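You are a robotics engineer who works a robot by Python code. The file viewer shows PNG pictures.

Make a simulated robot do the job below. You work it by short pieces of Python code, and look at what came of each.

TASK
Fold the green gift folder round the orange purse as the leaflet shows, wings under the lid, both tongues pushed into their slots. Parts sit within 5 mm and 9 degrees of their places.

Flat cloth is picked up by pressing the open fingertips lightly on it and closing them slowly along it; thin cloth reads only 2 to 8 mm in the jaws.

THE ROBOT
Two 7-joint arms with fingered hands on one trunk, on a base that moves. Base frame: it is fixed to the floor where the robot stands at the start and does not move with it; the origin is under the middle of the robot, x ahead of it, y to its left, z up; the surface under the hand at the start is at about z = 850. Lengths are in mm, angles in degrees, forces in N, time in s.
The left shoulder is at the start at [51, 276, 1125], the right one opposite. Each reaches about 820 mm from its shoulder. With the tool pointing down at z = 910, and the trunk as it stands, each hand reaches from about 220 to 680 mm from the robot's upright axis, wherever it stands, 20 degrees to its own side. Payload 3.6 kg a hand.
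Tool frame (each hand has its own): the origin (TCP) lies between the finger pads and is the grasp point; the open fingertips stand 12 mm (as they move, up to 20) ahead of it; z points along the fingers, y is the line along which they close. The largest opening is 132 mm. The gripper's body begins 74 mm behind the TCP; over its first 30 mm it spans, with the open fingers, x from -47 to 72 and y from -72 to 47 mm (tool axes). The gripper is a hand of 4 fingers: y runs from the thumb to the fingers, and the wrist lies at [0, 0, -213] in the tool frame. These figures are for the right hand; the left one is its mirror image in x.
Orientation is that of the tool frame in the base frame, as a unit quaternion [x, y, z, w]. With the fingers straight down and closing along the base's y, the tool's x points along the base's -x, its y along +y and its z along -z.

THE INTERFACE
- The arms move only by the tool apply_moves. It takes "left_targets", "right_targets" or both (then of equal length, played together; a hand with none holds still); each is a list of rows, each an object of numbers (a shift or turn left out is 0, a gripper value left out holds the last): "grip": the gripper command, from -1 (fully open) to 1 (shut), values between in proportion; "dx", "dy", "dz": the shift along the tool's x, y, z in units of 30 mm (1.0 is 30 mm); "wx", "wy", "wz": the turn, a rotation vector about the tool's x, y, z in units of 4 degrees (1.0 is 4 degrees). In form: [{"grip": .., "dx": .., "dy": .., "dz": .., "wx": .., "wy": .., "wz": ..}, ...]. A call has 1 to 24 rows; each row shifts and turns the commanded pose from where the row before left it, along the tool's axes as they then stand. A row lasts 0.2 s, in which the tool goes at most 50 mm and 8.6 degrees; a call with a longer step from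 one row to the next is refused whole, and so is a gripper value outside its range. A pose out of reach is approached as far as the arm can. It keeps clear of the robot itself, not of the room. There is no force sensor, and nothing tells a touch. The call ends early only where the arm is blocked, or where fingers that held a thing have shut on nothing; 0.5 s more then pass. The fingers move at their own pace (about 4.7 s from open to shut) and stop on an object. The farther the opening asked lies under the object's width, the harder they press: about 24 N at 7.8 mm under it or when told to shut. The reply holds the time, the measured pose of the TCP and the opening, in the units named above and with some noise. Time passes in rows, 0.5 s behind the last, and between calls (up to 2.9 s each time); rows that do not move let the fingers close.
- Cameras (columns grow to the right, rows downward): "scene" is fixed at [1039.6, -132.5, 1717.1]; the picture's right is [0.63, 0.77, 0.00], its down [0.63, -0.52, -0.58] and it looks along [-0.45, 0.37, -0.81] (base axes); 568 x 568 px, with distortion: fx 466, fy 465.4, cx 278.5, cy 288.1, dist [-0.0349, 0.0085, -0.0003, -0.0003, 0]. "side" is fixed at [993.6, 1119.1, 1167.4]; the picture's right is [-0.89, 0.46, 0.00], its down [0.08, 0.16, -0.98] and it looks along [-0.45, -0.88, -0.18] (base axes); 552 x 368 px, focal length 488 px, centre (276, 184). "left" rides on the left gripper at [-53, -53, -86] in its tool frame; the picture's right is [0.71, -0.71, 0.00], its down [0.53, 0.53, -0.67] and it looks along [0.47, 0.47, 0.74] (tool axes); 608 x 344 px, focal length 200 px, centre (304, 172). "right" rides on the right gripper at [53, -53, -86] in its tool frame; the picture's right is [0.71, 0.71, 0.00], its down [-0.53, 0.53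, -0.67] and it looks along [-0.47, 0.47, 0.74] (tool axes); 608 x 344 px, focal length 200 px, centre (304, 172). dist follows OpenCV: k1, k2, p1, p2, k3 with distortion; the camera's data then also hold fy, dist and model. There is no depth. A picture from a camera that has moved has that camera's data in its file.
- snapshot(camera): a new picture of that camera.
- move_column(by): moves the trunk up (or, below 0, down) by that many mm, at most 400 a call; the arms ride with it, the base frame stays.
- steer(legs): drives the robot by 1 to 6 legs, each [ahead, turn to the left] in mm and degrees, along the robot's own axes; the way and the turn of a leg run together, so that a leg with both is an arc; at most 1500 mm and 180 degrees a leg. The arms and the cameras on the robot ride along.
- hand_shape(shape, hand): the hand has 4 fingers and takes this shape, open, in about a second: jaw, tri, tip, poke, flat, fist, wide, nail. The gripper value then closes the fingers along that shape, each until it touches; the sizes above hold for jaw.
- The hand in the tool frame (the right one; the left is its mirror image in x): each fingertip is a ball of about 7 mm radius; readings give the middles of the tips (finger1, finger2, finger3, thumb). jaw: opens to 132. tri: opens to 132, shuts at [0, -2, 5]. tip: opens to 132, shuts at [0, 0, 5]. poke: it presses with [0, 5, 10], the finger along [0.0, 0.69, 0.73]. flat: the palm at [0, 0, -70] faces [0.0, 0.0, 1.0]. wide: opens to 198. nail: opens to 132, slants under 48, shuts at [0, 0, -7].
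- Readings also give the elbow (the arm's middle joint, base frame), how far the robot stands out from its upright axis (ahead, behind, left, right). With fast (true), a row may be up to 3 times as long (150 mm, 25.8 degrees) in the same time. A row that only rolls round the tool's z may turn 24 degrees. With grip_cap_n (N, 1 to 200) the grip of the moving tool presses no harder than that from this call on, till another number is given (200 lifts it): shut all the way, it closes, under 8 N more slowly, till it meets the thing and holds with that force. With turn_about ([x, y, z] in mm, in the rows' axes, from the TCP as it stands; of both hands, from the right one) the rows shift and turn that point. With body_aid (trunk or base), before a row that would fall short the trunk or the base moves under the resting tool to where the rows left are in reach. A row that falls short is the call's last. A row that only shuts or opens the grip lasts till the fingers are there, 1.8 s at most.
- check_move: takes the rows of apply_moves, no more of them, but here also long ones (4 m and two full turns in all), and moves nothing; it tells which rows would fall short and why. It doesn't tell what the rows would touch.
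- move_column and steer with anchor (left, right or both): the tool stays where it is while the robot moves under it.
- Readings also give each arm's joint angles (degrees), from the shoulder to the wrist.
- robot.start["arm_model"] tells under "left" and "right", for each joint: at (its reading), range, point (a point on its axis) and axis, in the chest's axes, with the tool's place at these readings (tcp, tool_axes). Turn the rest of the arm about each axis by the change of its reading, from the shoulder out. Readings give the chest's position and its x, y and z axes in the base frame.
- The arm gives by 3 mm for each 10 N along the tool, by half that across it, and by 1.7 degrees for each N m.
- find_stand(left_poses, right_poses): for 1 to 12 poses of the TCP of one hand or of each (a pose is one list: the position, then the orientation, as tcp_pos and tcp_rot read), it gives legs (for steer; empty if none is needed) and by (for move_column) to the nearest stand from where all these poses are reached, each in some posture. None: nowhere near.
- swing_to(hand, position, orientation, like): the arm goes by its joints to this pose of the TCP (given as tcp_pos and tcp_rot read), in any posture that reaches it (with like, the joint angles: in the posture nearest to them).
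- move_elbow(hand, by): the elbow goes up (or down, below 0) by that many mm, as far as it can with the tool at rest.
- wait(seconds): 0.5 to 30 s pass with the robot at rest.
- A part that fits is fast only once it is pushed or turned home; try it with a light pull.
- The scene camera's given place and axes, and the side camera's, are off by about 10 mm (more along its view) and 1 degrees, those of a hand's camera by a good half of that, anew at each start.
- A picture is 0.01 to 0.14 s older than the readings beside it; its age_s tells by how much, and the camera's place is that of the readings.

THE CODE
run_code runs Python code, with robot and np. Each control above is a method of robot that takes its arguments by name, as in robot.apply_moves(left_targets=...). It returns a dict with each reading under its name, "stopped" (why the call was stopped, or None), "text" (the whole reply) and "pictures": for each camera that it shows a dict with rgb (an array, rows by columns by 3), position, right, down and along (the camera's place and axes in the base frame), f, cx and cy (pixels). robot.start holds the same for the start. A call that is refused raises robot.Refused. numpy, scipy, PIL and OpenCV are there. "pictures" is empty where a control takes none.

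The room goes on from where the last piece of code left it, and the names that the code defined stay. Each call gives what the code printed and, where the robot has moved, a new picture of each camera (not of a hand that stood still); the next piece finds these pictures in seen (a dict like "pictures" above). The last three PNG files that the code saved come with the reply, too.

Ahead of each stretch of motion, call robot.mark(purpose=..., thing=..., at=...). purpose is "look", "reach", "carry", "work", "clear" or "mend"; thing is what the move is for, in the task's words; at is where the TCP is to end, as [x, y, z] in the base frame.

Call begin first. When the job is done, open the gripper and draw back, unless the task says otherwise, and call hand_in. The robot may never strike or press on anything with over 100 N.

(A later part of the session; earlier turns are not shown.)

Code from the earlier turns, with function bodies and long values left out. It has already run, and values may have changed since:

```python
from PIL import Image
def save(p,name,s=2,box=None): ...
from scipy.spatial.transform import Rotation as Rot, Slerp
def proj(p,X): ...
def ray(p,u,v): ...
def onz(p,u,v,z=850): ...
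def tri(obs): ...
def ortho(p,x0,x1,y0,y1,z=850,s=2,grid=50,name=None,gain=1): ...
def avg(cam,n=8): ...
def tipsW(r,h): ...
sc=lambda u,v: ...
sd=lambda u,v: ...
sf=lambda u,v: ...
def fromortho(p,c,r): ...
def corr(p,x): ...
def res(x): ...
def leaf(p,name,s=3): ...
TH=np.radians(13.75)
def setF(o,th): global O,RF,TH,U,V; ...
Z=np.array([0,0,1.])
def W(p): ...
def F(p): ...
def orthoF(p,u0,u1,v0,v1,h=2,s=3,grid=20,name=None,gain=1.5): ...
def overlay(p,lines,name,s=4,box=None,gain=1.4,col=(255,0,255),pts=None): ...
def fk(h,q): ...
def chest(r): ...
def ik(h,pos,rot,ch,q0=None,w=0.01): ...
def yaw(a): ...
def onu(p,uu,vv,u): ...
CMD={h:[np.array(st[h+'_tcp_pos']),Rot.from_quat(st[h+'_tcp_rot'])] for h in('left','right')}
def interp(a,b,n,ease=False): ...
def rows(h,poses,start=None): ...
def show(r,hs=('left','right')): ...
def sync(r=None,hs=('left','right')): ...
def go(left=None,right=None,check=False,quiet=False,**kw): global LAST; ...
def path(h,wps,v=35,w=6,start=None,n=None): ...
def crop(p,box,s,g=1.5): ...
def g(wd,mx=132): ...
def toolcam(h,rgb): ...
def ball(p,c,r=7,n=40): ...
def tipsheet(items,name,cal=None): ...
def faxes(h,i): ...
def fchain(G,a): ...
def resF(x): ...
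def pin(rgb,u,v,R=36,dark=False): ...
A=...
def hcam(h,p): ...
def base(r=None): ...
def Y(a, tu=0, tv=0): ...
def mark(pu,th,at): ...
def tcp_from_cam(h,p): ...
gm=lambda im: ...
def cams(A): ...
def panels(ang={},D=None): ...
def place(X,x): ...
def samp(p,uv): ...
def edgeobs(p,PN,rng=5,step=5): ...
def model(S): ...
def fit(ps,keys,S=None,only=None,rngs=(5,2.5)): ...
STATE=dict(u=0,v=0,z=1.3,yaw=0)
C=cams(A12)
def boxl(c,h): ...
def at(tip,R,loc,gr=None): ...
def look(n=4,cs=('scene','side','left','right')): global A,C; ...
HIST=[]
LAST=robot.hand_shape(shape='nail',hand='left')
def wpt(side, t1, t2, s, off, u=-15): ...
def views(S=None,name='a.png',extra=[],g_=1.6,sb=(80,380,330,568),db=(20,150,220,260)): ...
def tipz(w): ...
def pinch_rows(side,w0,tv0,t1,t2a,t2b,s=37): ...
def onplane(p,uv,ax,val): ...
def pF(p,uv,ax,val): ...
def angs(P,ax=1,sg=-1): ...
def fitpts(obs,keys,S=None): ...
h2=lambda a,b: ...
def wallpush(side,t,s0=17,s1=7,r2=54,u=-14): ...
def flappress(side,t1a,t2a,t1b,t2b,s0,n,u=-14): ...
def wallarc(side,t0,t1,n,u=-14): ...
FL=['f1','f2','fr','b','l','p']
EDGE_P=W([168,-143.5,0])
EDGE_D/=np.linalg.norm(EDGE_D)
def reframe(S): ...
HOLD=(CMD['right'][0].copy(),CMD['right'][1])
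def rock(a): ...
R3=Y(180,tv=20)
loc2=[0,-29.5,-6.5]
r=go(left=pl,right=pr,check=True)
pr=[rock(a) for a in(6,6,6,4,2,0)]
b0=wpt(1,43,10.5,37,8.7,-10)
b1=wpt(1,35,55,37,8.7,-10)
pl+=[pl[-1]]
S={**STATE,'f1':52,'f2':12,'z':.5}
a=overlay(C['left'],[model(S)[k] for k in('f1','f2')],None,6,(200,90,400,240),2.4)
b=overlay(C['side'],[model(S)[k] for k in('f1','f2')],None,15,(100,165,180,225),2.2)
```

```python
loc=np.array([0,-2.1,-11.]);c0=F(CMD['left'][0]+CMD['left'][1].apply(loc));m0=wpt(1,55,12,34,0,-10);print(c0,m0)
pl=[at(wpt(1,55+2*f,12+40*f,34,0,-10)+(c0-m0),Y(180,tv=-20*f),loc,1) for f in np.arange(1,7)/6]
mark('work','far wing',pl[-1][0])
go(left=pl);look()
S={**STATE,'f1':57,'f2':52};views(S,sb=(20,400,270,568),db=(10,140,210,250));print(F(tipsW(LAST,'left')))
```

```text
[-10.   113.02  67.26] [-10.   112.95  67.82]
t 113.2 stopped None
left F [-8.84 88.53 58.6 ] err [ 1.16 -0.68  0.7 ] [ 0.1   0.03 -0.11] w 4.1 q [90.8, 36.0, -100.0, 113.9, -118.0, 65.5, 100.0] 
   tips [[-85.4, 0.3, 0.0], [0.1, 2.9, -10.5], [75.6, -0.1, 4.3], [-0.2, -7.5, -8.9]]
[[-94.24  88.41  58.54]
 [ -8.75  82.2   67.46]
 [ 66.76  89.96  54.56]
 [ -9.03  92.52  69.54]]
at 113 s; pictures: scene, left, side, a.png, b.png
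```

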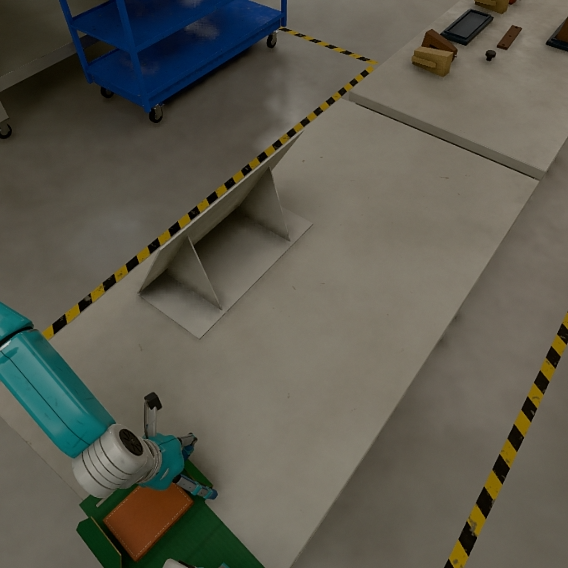

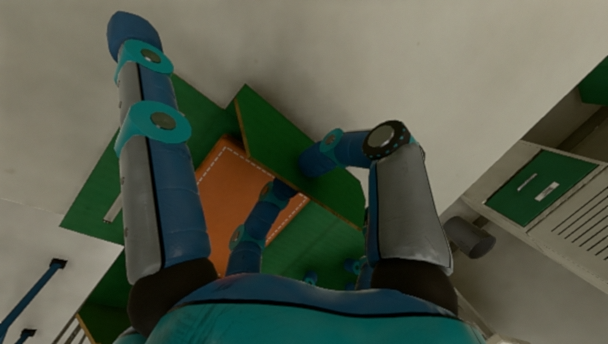

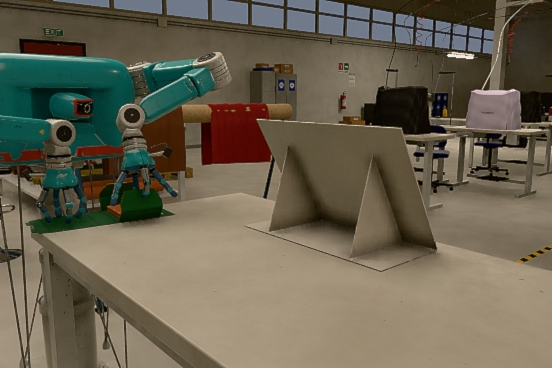

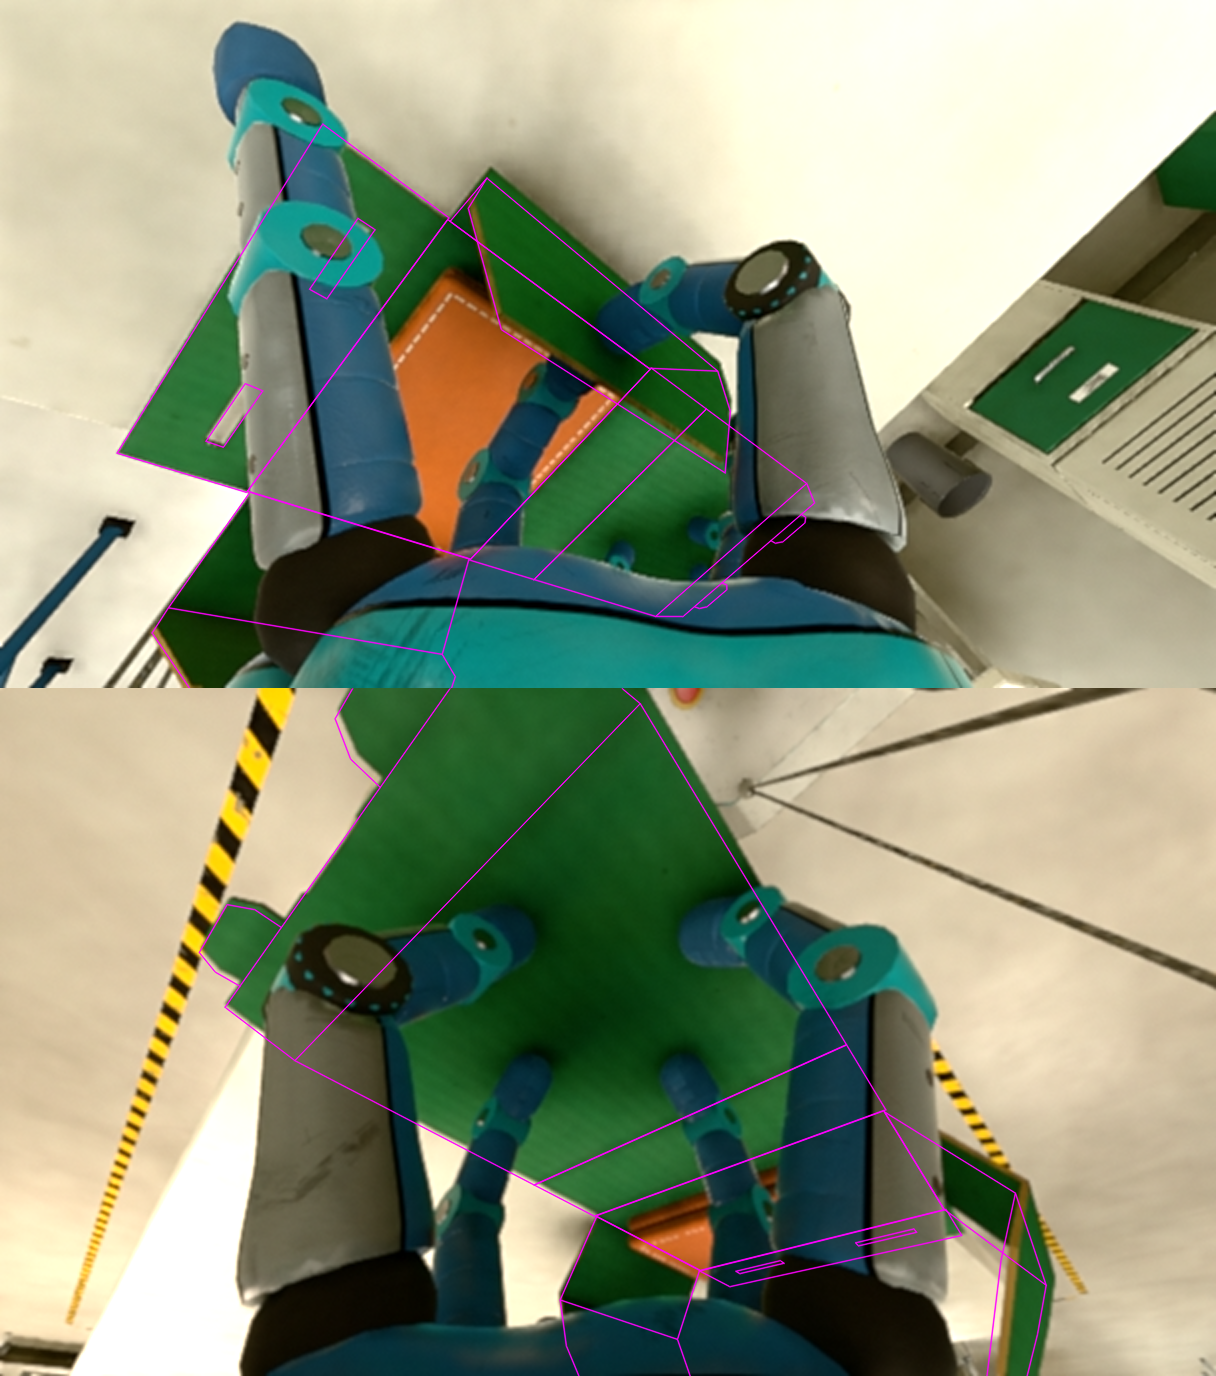

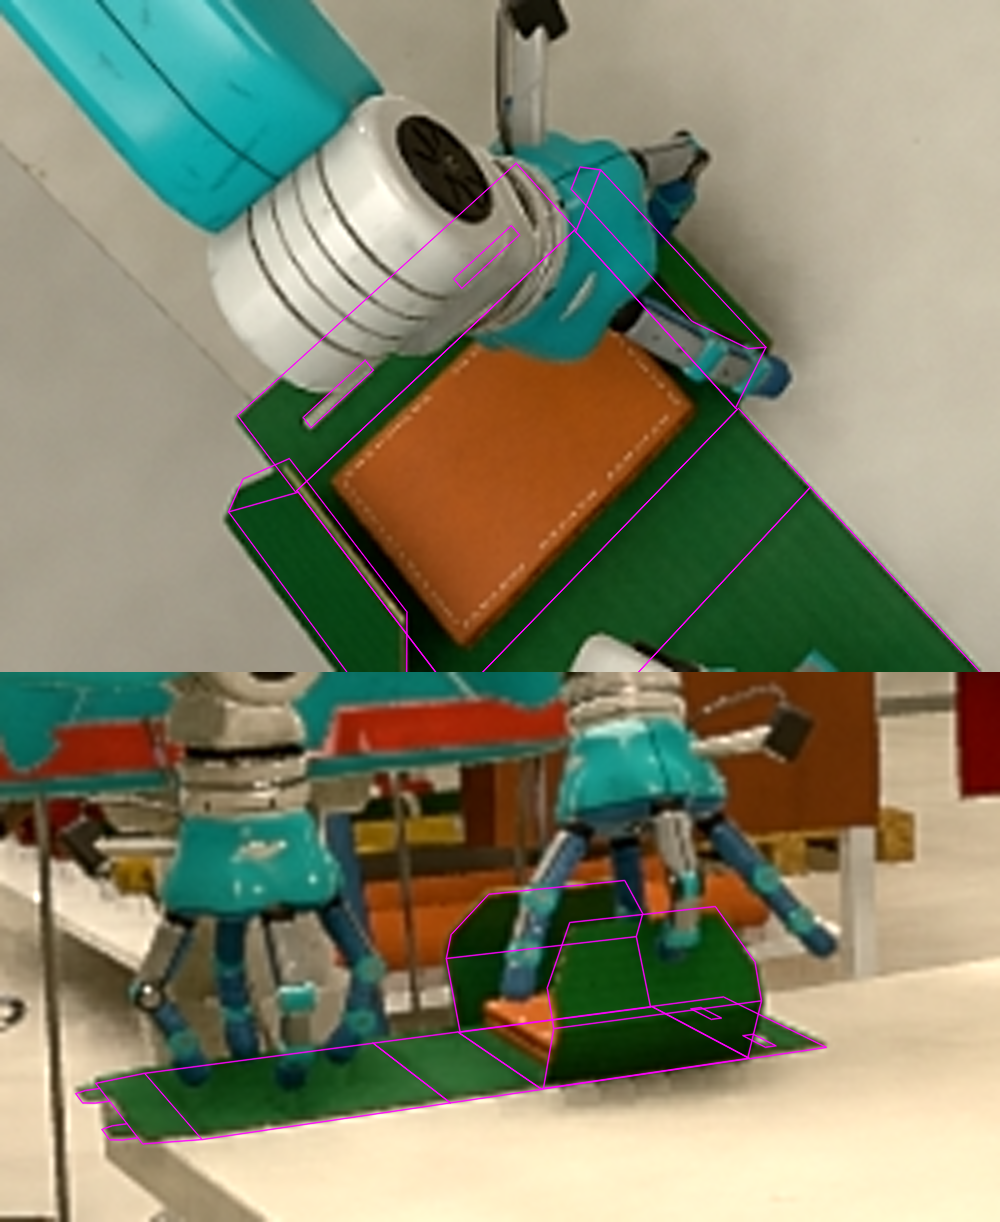

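```python
loc=np.array([0,-2.3,-9.7]);c0=F(CMD['left'][0]+CMD['left'][1].apply(loc));m0=wpt(1,54,57,34,0,-10);print(c0,m0)
pl=[at(wpt(1,54+2*f,57+40*f,34,0,-10)+(c0-m0),Y(180,tv=-20-15*f),loc,1) for f in np.arange(1,6)/5]
r=go(left=pl,check=True)
if 'every row' in r['text']:
    mark('work','far wing',pl[-1][0]);go(left=pl);look(2,cs=('left',))
    overlay(C['left'],model({**STATE,'f1':56,'f2':97}).values(),'c.png',2,gain=1.8)
    b0=F(CMD['left'][0]+CMD['left'][1].apply([0,-7.5,-8.5]));b1=wpt(1,28,48,36,12,-12);print(b0,b1)
    pl=[]
    for k in range(1,15):
        f=k/14;w=max(1,70*(k-1)/13)
        b=b0+(b1-b0)*f+Z*10*np.sin(np.pi*f)
        pl.append(at(b,Y(180,tv=-35+37*f),[0,-7-w/2,tipz(w)],g(70)))
    mark('clear','far wing',pl[-1][0]);go(left=pl);look()
    S={**STATE,'f1':29,'f2':49};views(S,sb=(20,400,270,568),db=(10,140,210,250));print(F(tipsW(LAST,'left')))
```

```text
[-10.    88.06  67.8 ] [-10.    88.09  67.83]
every row is in reach
left fingertips at the last pose, as now bent (base frame): [[672.0, -159.0, 893.0], [757.0, -156.0, 898.0], [831.0, -133.0, 889.0], [756.0, -145.0, 905.0]]
t 114.7 stopped None
left F [-8.9  74.59 44.7 ] err [1.1  2.19 1.61] [ 0.22 -0.17 -0.01] w 2.8 q [87.2, 32.8, -105.7, 122.8, -143.4, 75.6, 118.9] 
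   tips [[-85.4, 0.3, 0.0], [0.4, 4.5, -8.1], [75.6, -0.1, 4.3], [0.7, -9.3, -7.5]]
[-10.    73.67  54.35] [-12.   133.32  53.51]
t 118.2 stopped None
left F [-12.34  91.48  60.1 ] err [-0.34 -0.01  0.94] [-0.18  0.04 -0.13] w 70.0 q [89.2, 33.8, -95.3, 95.4, -86.4, 68.4, 71.8] 
   tips [[-93.0, -0.2, -5.6], [-0.3, 41.5, 4.1], [95.7, -0.4, -9.2], [-0.7, -42.3, 4.1]]
[[-105.34   92.1    65.76]
 [ -12.74   49.86   57.58]
 [  83.36   92.02   69.2 ]
 [ -12.96  133.6    54.39]]
at 118 s; pictures: scene, left, side, c.png, a.png, b.png
```

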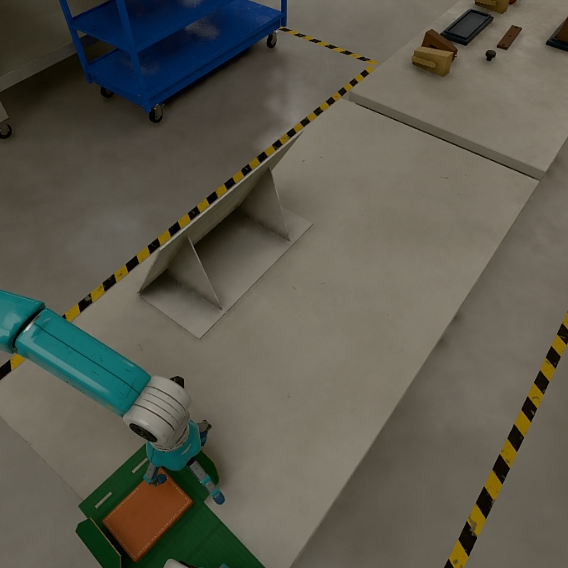

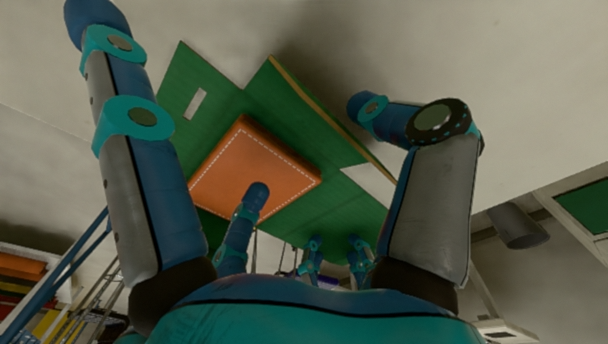

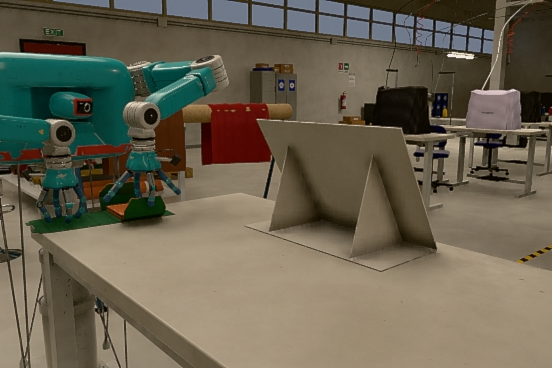

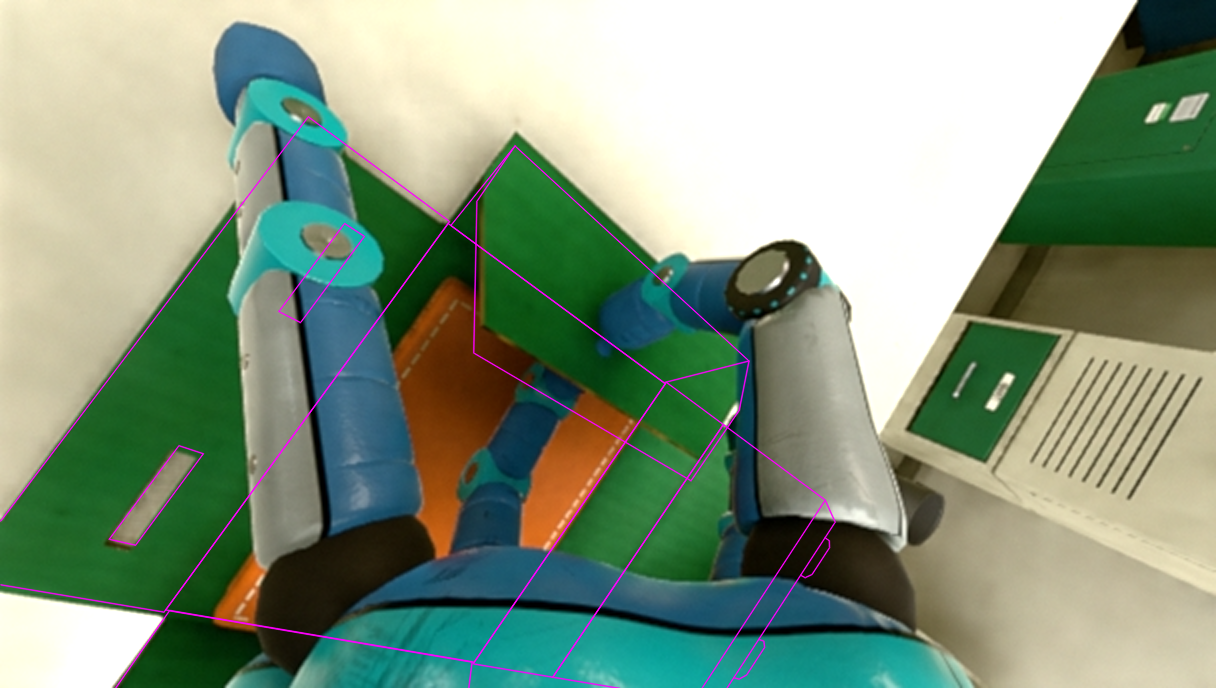

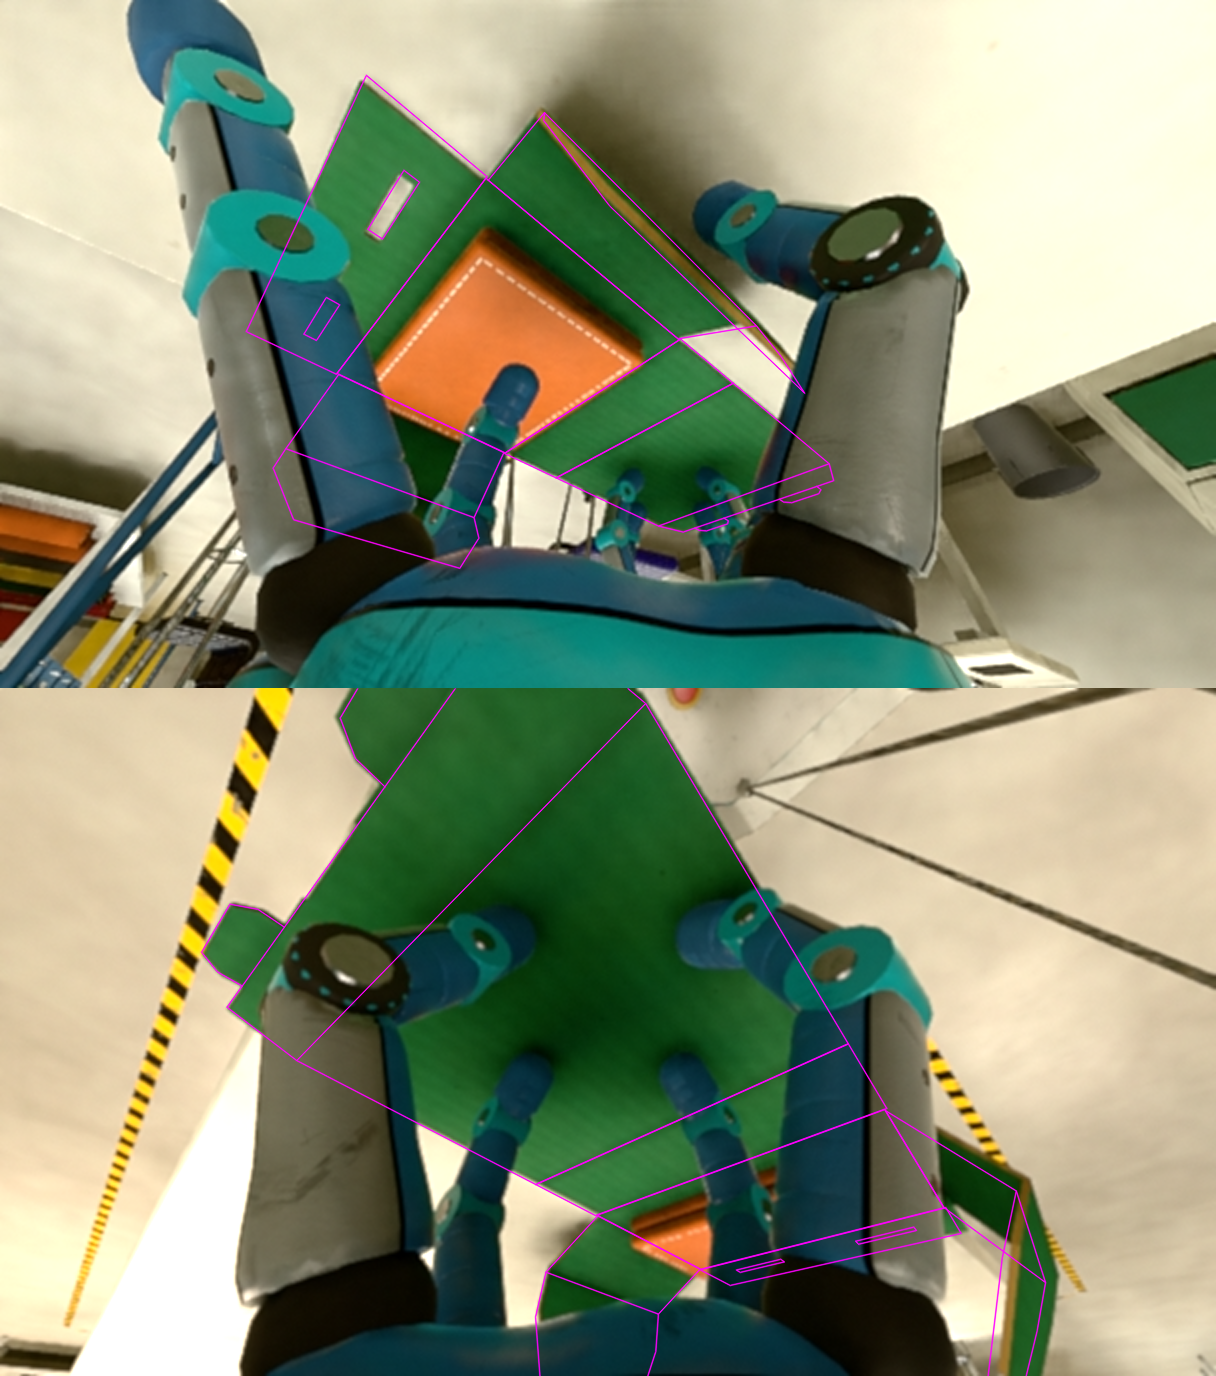

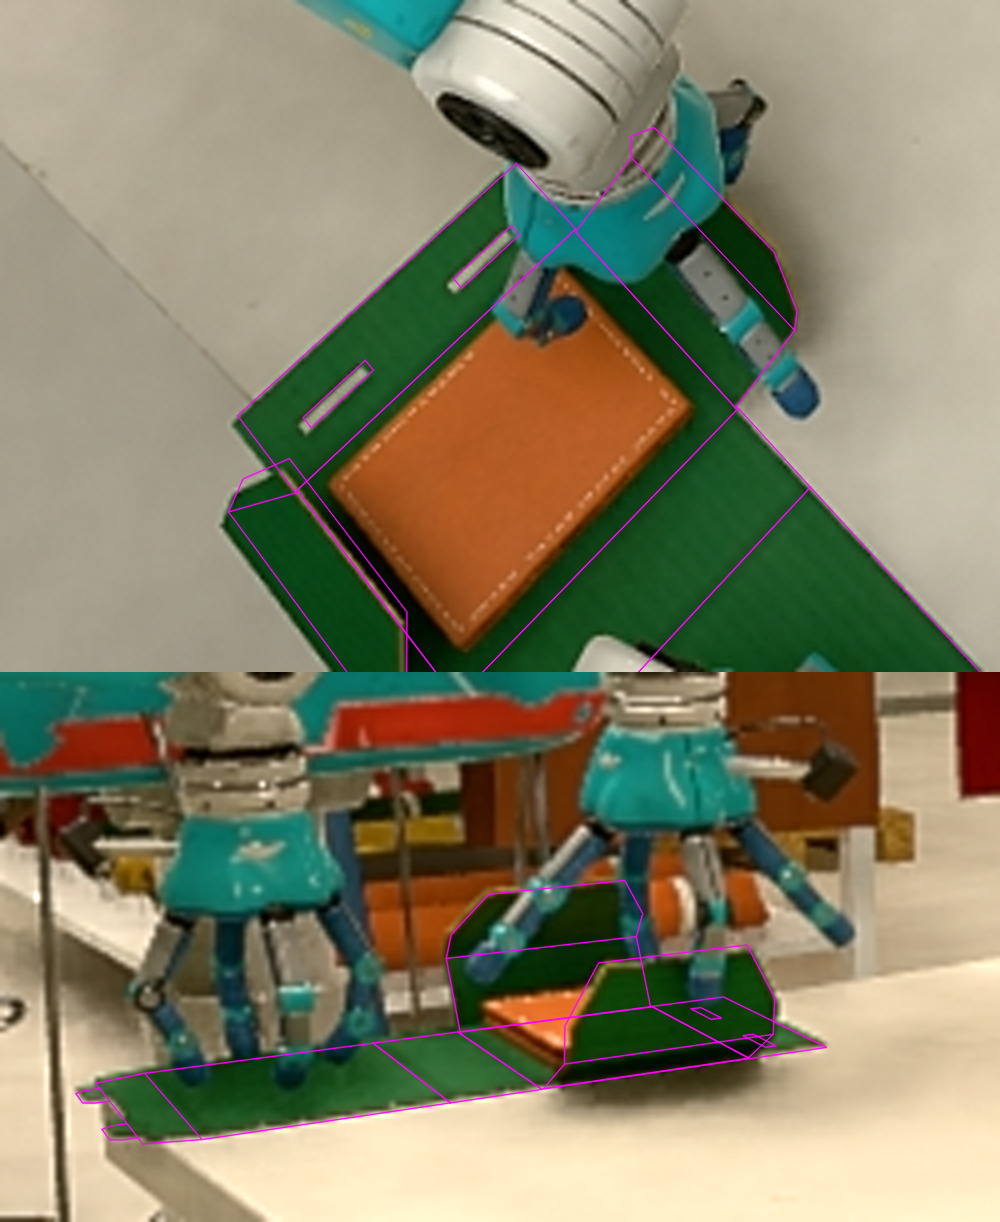

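```python
FB=['fr','b','l','p']
S=fit([C['left']],['u','v','z','yaw'],only=FB);fit([C['right']],['u','v','z','yaw'],only=FB);fit([C['scene']],['u','v','yaw'],only=FB)
STATE.update(v=-1.3,yaw=.3)
R=Y(180,tv=2);loc=[0,-42,4.1]
seq=[(28,47),(36,50),(45,55),(54,62),(60,72),(64,84),(67,97),(69,109),(70,119),(70,125)]
fp=[wpt(1,a,b,37-7*np.radians(a+b-75),7.8,-13) for a,b in seq]
pl=[at(p,R,loc) for p in fp]
mark('work','far wing',pl[-1][0]);go(left=pl);look()
S={**STATE,'f1':70,'f2':125};views(S,sb=(20,400,270,568),db=(10,140,210,250));print(F(tipsW(LAST,'left')))
```

```text
{'u': -0.08, 'v': -1.22, 'z': 0.29, 'yaw': 0.68} [50] med 0.1
{'u': -0.06, 'v': -3.89, 'z': 1.53, 'yaw': 0.94} [40] med 0.22
{'u': -0.13, 'v': -2.2, 'yaw': 0.89} [58] med 0.06
t 120.6 stopped None
left F [-13.32  23.38  48.7 ] err [-0.32  0.4  -0.32] [ 0.06  0.14 -0.01] w 70.0 q [89.7, 36.5, -98.5, 111.3, -92.8, 65.2, 86.2] 
   tips [[-92.4, 0.2, -6.8], [-0.3, 41.5, 4.1], [95.7, -0.4, -9.2], [0.4, -40.7, 3.3]]
[[-105.7    23.43   55.74]
 [ -13.64  -18.23   46.01]
 [  82.4    24.07   57.64]
 [ -12.92   63.95   44.02]]
at 121 s; pictures: scene, left, side, a.png, b.png
```

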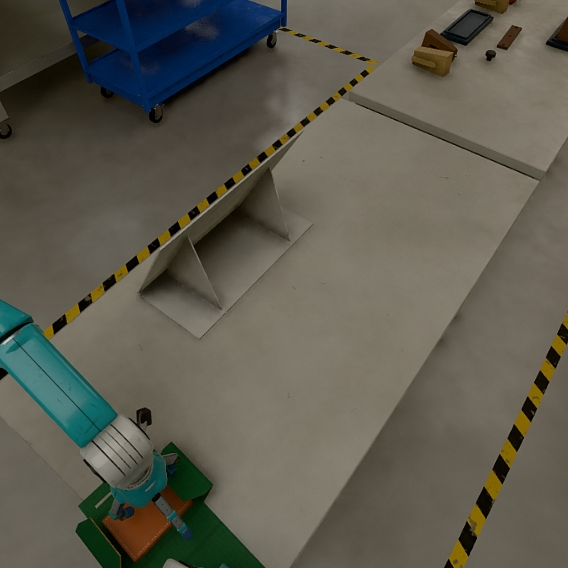

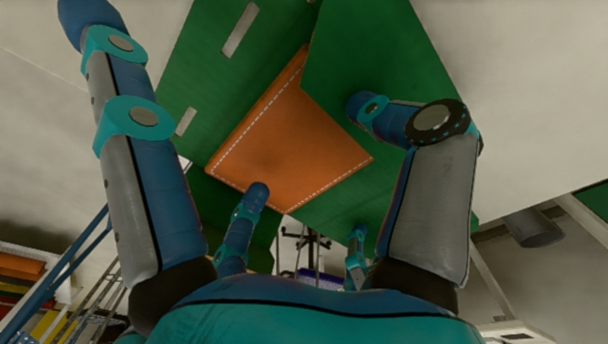

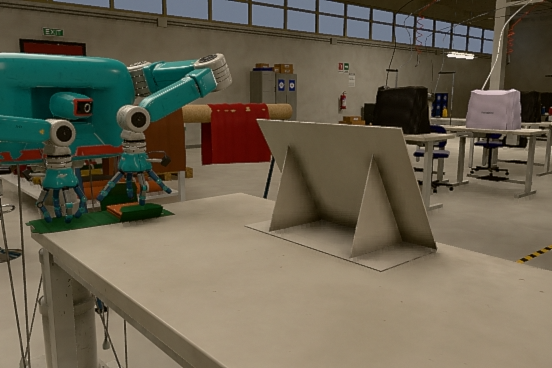

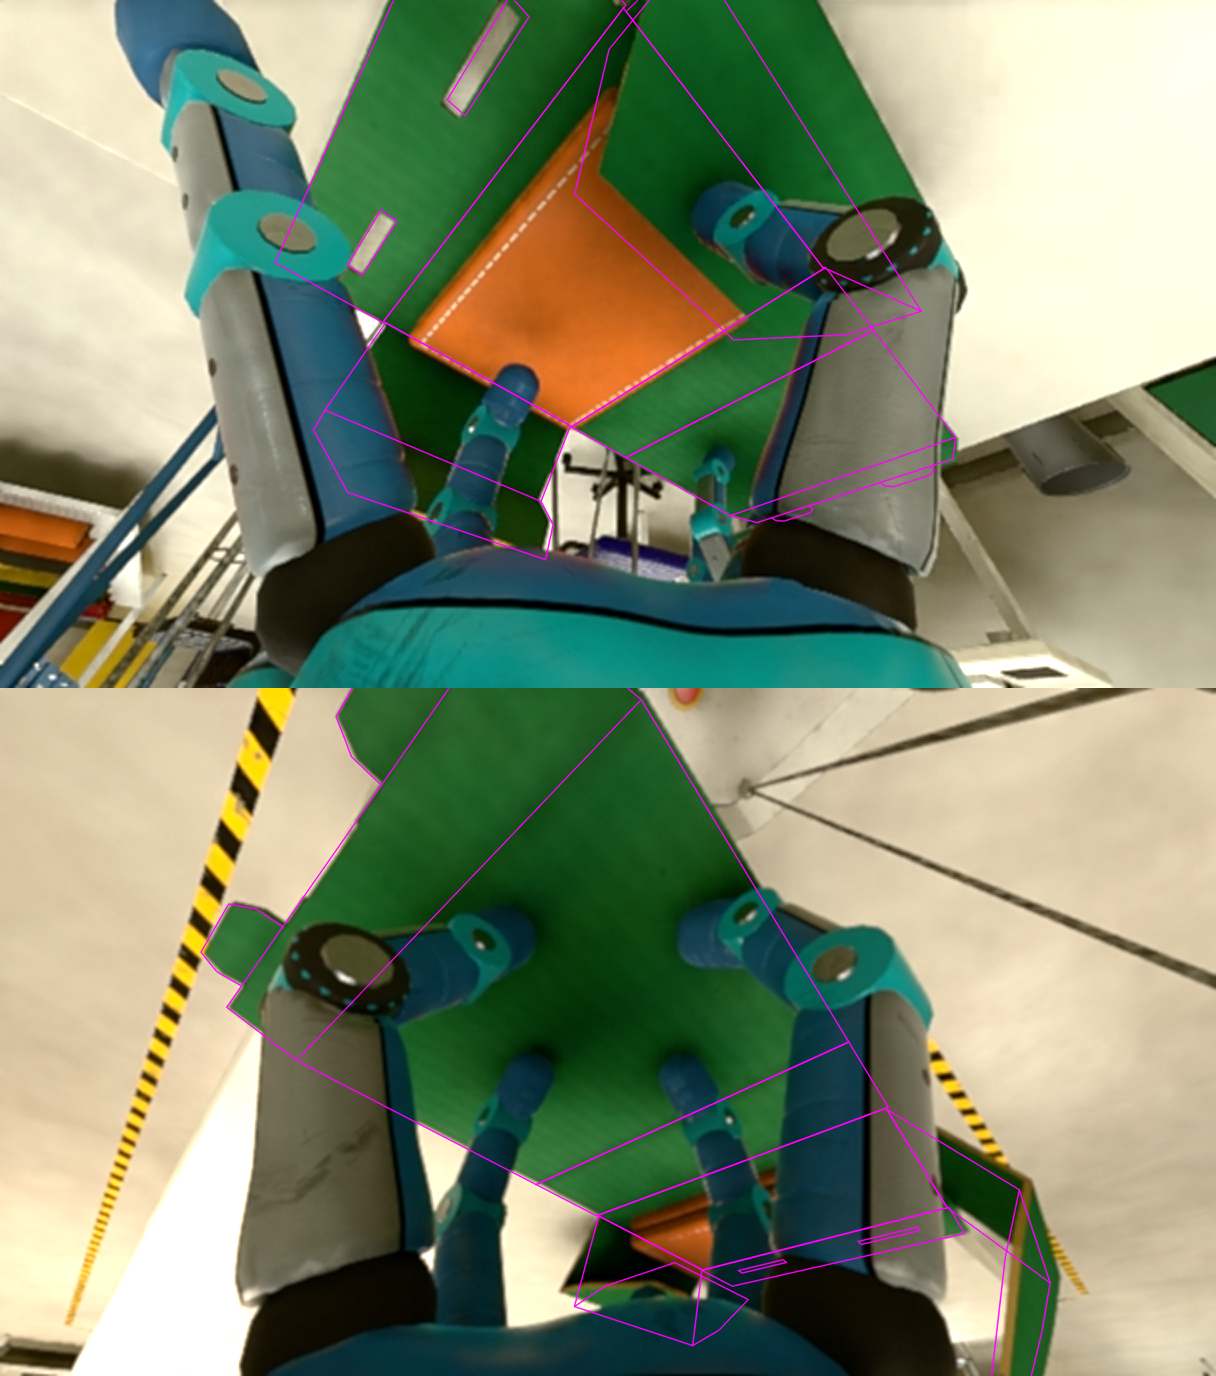

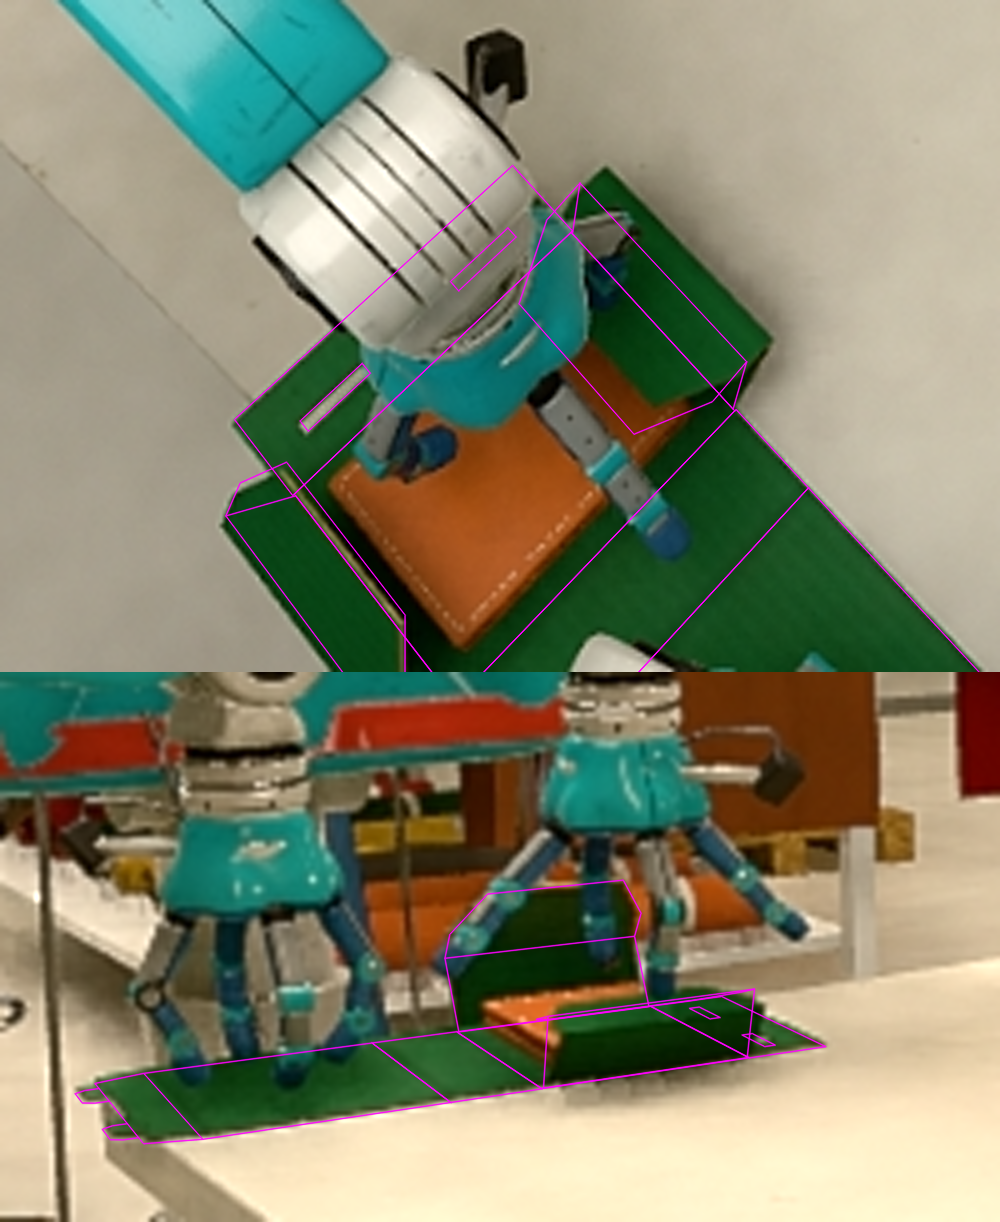

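```python
s4=lambda a,b:np.array([20+a/4,400+b/4])
S=fit([C['left']],['u','v','z','yaw'],only=FB+['sn','sf'])
S.update(f1=53,f2=126)
fitpts([('left','f2',1,h2(631,52)),('left','f2',2,h2(598,174)),('scene','f2',0,s4(606,168)),('scene','f2',5,s4(772,340)),('scene','f2',3,s4(654,405)),('right','f2',5,h2(561,1291-688))],['f1','f2'],S)
Image.fromarray(np.hstack([overlay(C['right'],[],None,8,(270,250,370,320),2),])).save('a.png')
Cp=cams(HIST[-2][0])
fit([Cp['left']],['u','v','z','yaw'],only=FB+['sn','sf'])
for z in(16,18): print([pF(Cp['left'],h2(*a),2,z) for a in[(482,258),(631,365)]])
```

```text
{'u': -0.55, 'v': -1.93, 'z': 1.33, 'yaw': 0.79} [57] med 0.17
{'f1': 62.7, 'f2': 134.7} res [ -5.7 -14.   -6.8  -0.   -5.1   1.9  -4.6   2.9  -2.5   4.9   4.3   6.8]
{'u': -0.03, 'v': -1.2, 'z': 0.34, 'yaw': 0.69} [63] med 0.12
[array([-40.73,  55.98,  16.  ]), array([40.38, 56.31, 16.  ])]
[array([-41.03,  57.4 ,  18.  ]), array([38.83, 57.72, 18.  ])]
at 121 s; pictures: a.png
```

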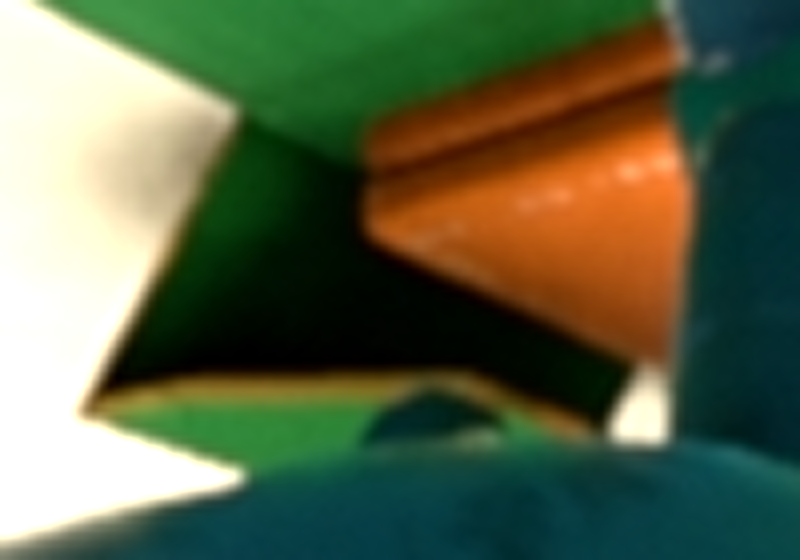

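```python
angs([pF(C['right'],np.array(uv)/8+(270,250),0,u) for uv,u in[((243,110),53.5),((88,408),53.2),((180,387),53.5),((465,380),37.5),((600,437),-39)]],sg=1)
angs([pF(C['scene'],s4(*uv),0,u) for uv,u in[((737,409),53.5),((772,340),53.2),((654,405),37.5)]],sg=1)
print(tri([(C['scene'],*s4(772,340)),(C['right'],270+82/8,250+411/8)])[0]@np.zeros(3),F(tri([(C['scene'],*s4(772,340)),(C['right'],270+82/8,250+411/8)])[0]),F(tri([(C['scene'],*s4(654,405)),(C['right'],270+465/8,250+390/8)])[0]))
print(F(C['right']['position']),F(C['left']['position']))
```

```text
[[ 53.5   73.06   0.76]
 [ 53.2   99.25  32.23]
 [ 53.5   82.7   32.84]
 [ 37.5   50.21  34.31]
 [-39.    76.47  20.23]] 
 ang [ 50.23 177.9  177.41 331.81] len [40.95 16.57 32.52 29.8 ]
[[ 53.5   75.48  -6.47]
 [ 53.2  102.44  33.07]
 [ 37.5   51.16  35.99]] 
 ang [ 55.72 176.73] len [47.86 51.37]
0.0 [ 52.37 102.11  31.79] [37.08 50.94 35.11]
[222.19 -73.72  98.66] [-61.66  78.05 135.79]
at 121 s; pictures: none, as the robot has not moved
```

```python
STATE.update(v=-1.8,yaw=.7)
R=Y(180,tv=5);loc=[0,-38,0]
def corner(t,off=8.0):
    ps=np.radians(min(t+63-90,18) if t<108 else t-90)
    return wpt(1,t,0,0,0,-13)+off*np.array([0,np.cos(ps),np.sin(ps)])
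pl=[at([-13,70,56],Y(180,tv=3),[0,-41,3.5],g(62)),at([-13,84,66],Y(180,tv=4),[0,-40,2]),at([-13,104,66],R,loc),at([-13,121,54],R,loc),at([-13,125,38],R,loc),at([-13,123,25],R,loc)]
TT=[29,36,45,56,68,80,92,104,114,121,125]
pl+=[at(corner(t),R,loc) for t in TT]
mark('work','far wing',pl[-1][0]);go(left=pl);look()
S={**STATE,'f1':125,'f2':64};views(S,sb=(20,400,270,568),db=(10,140,210,250));print(F(tipsW(LAST,'left')))
Image.fromarray(overlay(C['right'],[],None,8,(270,250,400,320),2)).save('c.png')
```

```text
t 124.3 stopped None
left F [-11.83  17.8   43.4 ] err [ 1.17  0.57 -1.02] [ 0.27 -0.23 -0.11] w 61.6 q [89.4, 36.1, -98.6, 109.9, -89.7, 65.1, 83.9] 
   tips [[-94.1, -0.4, -8.2], [-0.7, 37.9, 0.3], [95.7, -0.4, -9.2], [0.2, -36.2, 0.8]]
[[-105.96   19.05   51.16]
 [ -12.61  -20.     46.22]
 [  83.83   18.78   52.92]
 [ -11.55   53.81   39.62]]
at 124 s; pictures: scene, left, side, a.png, b.png, c.png
```

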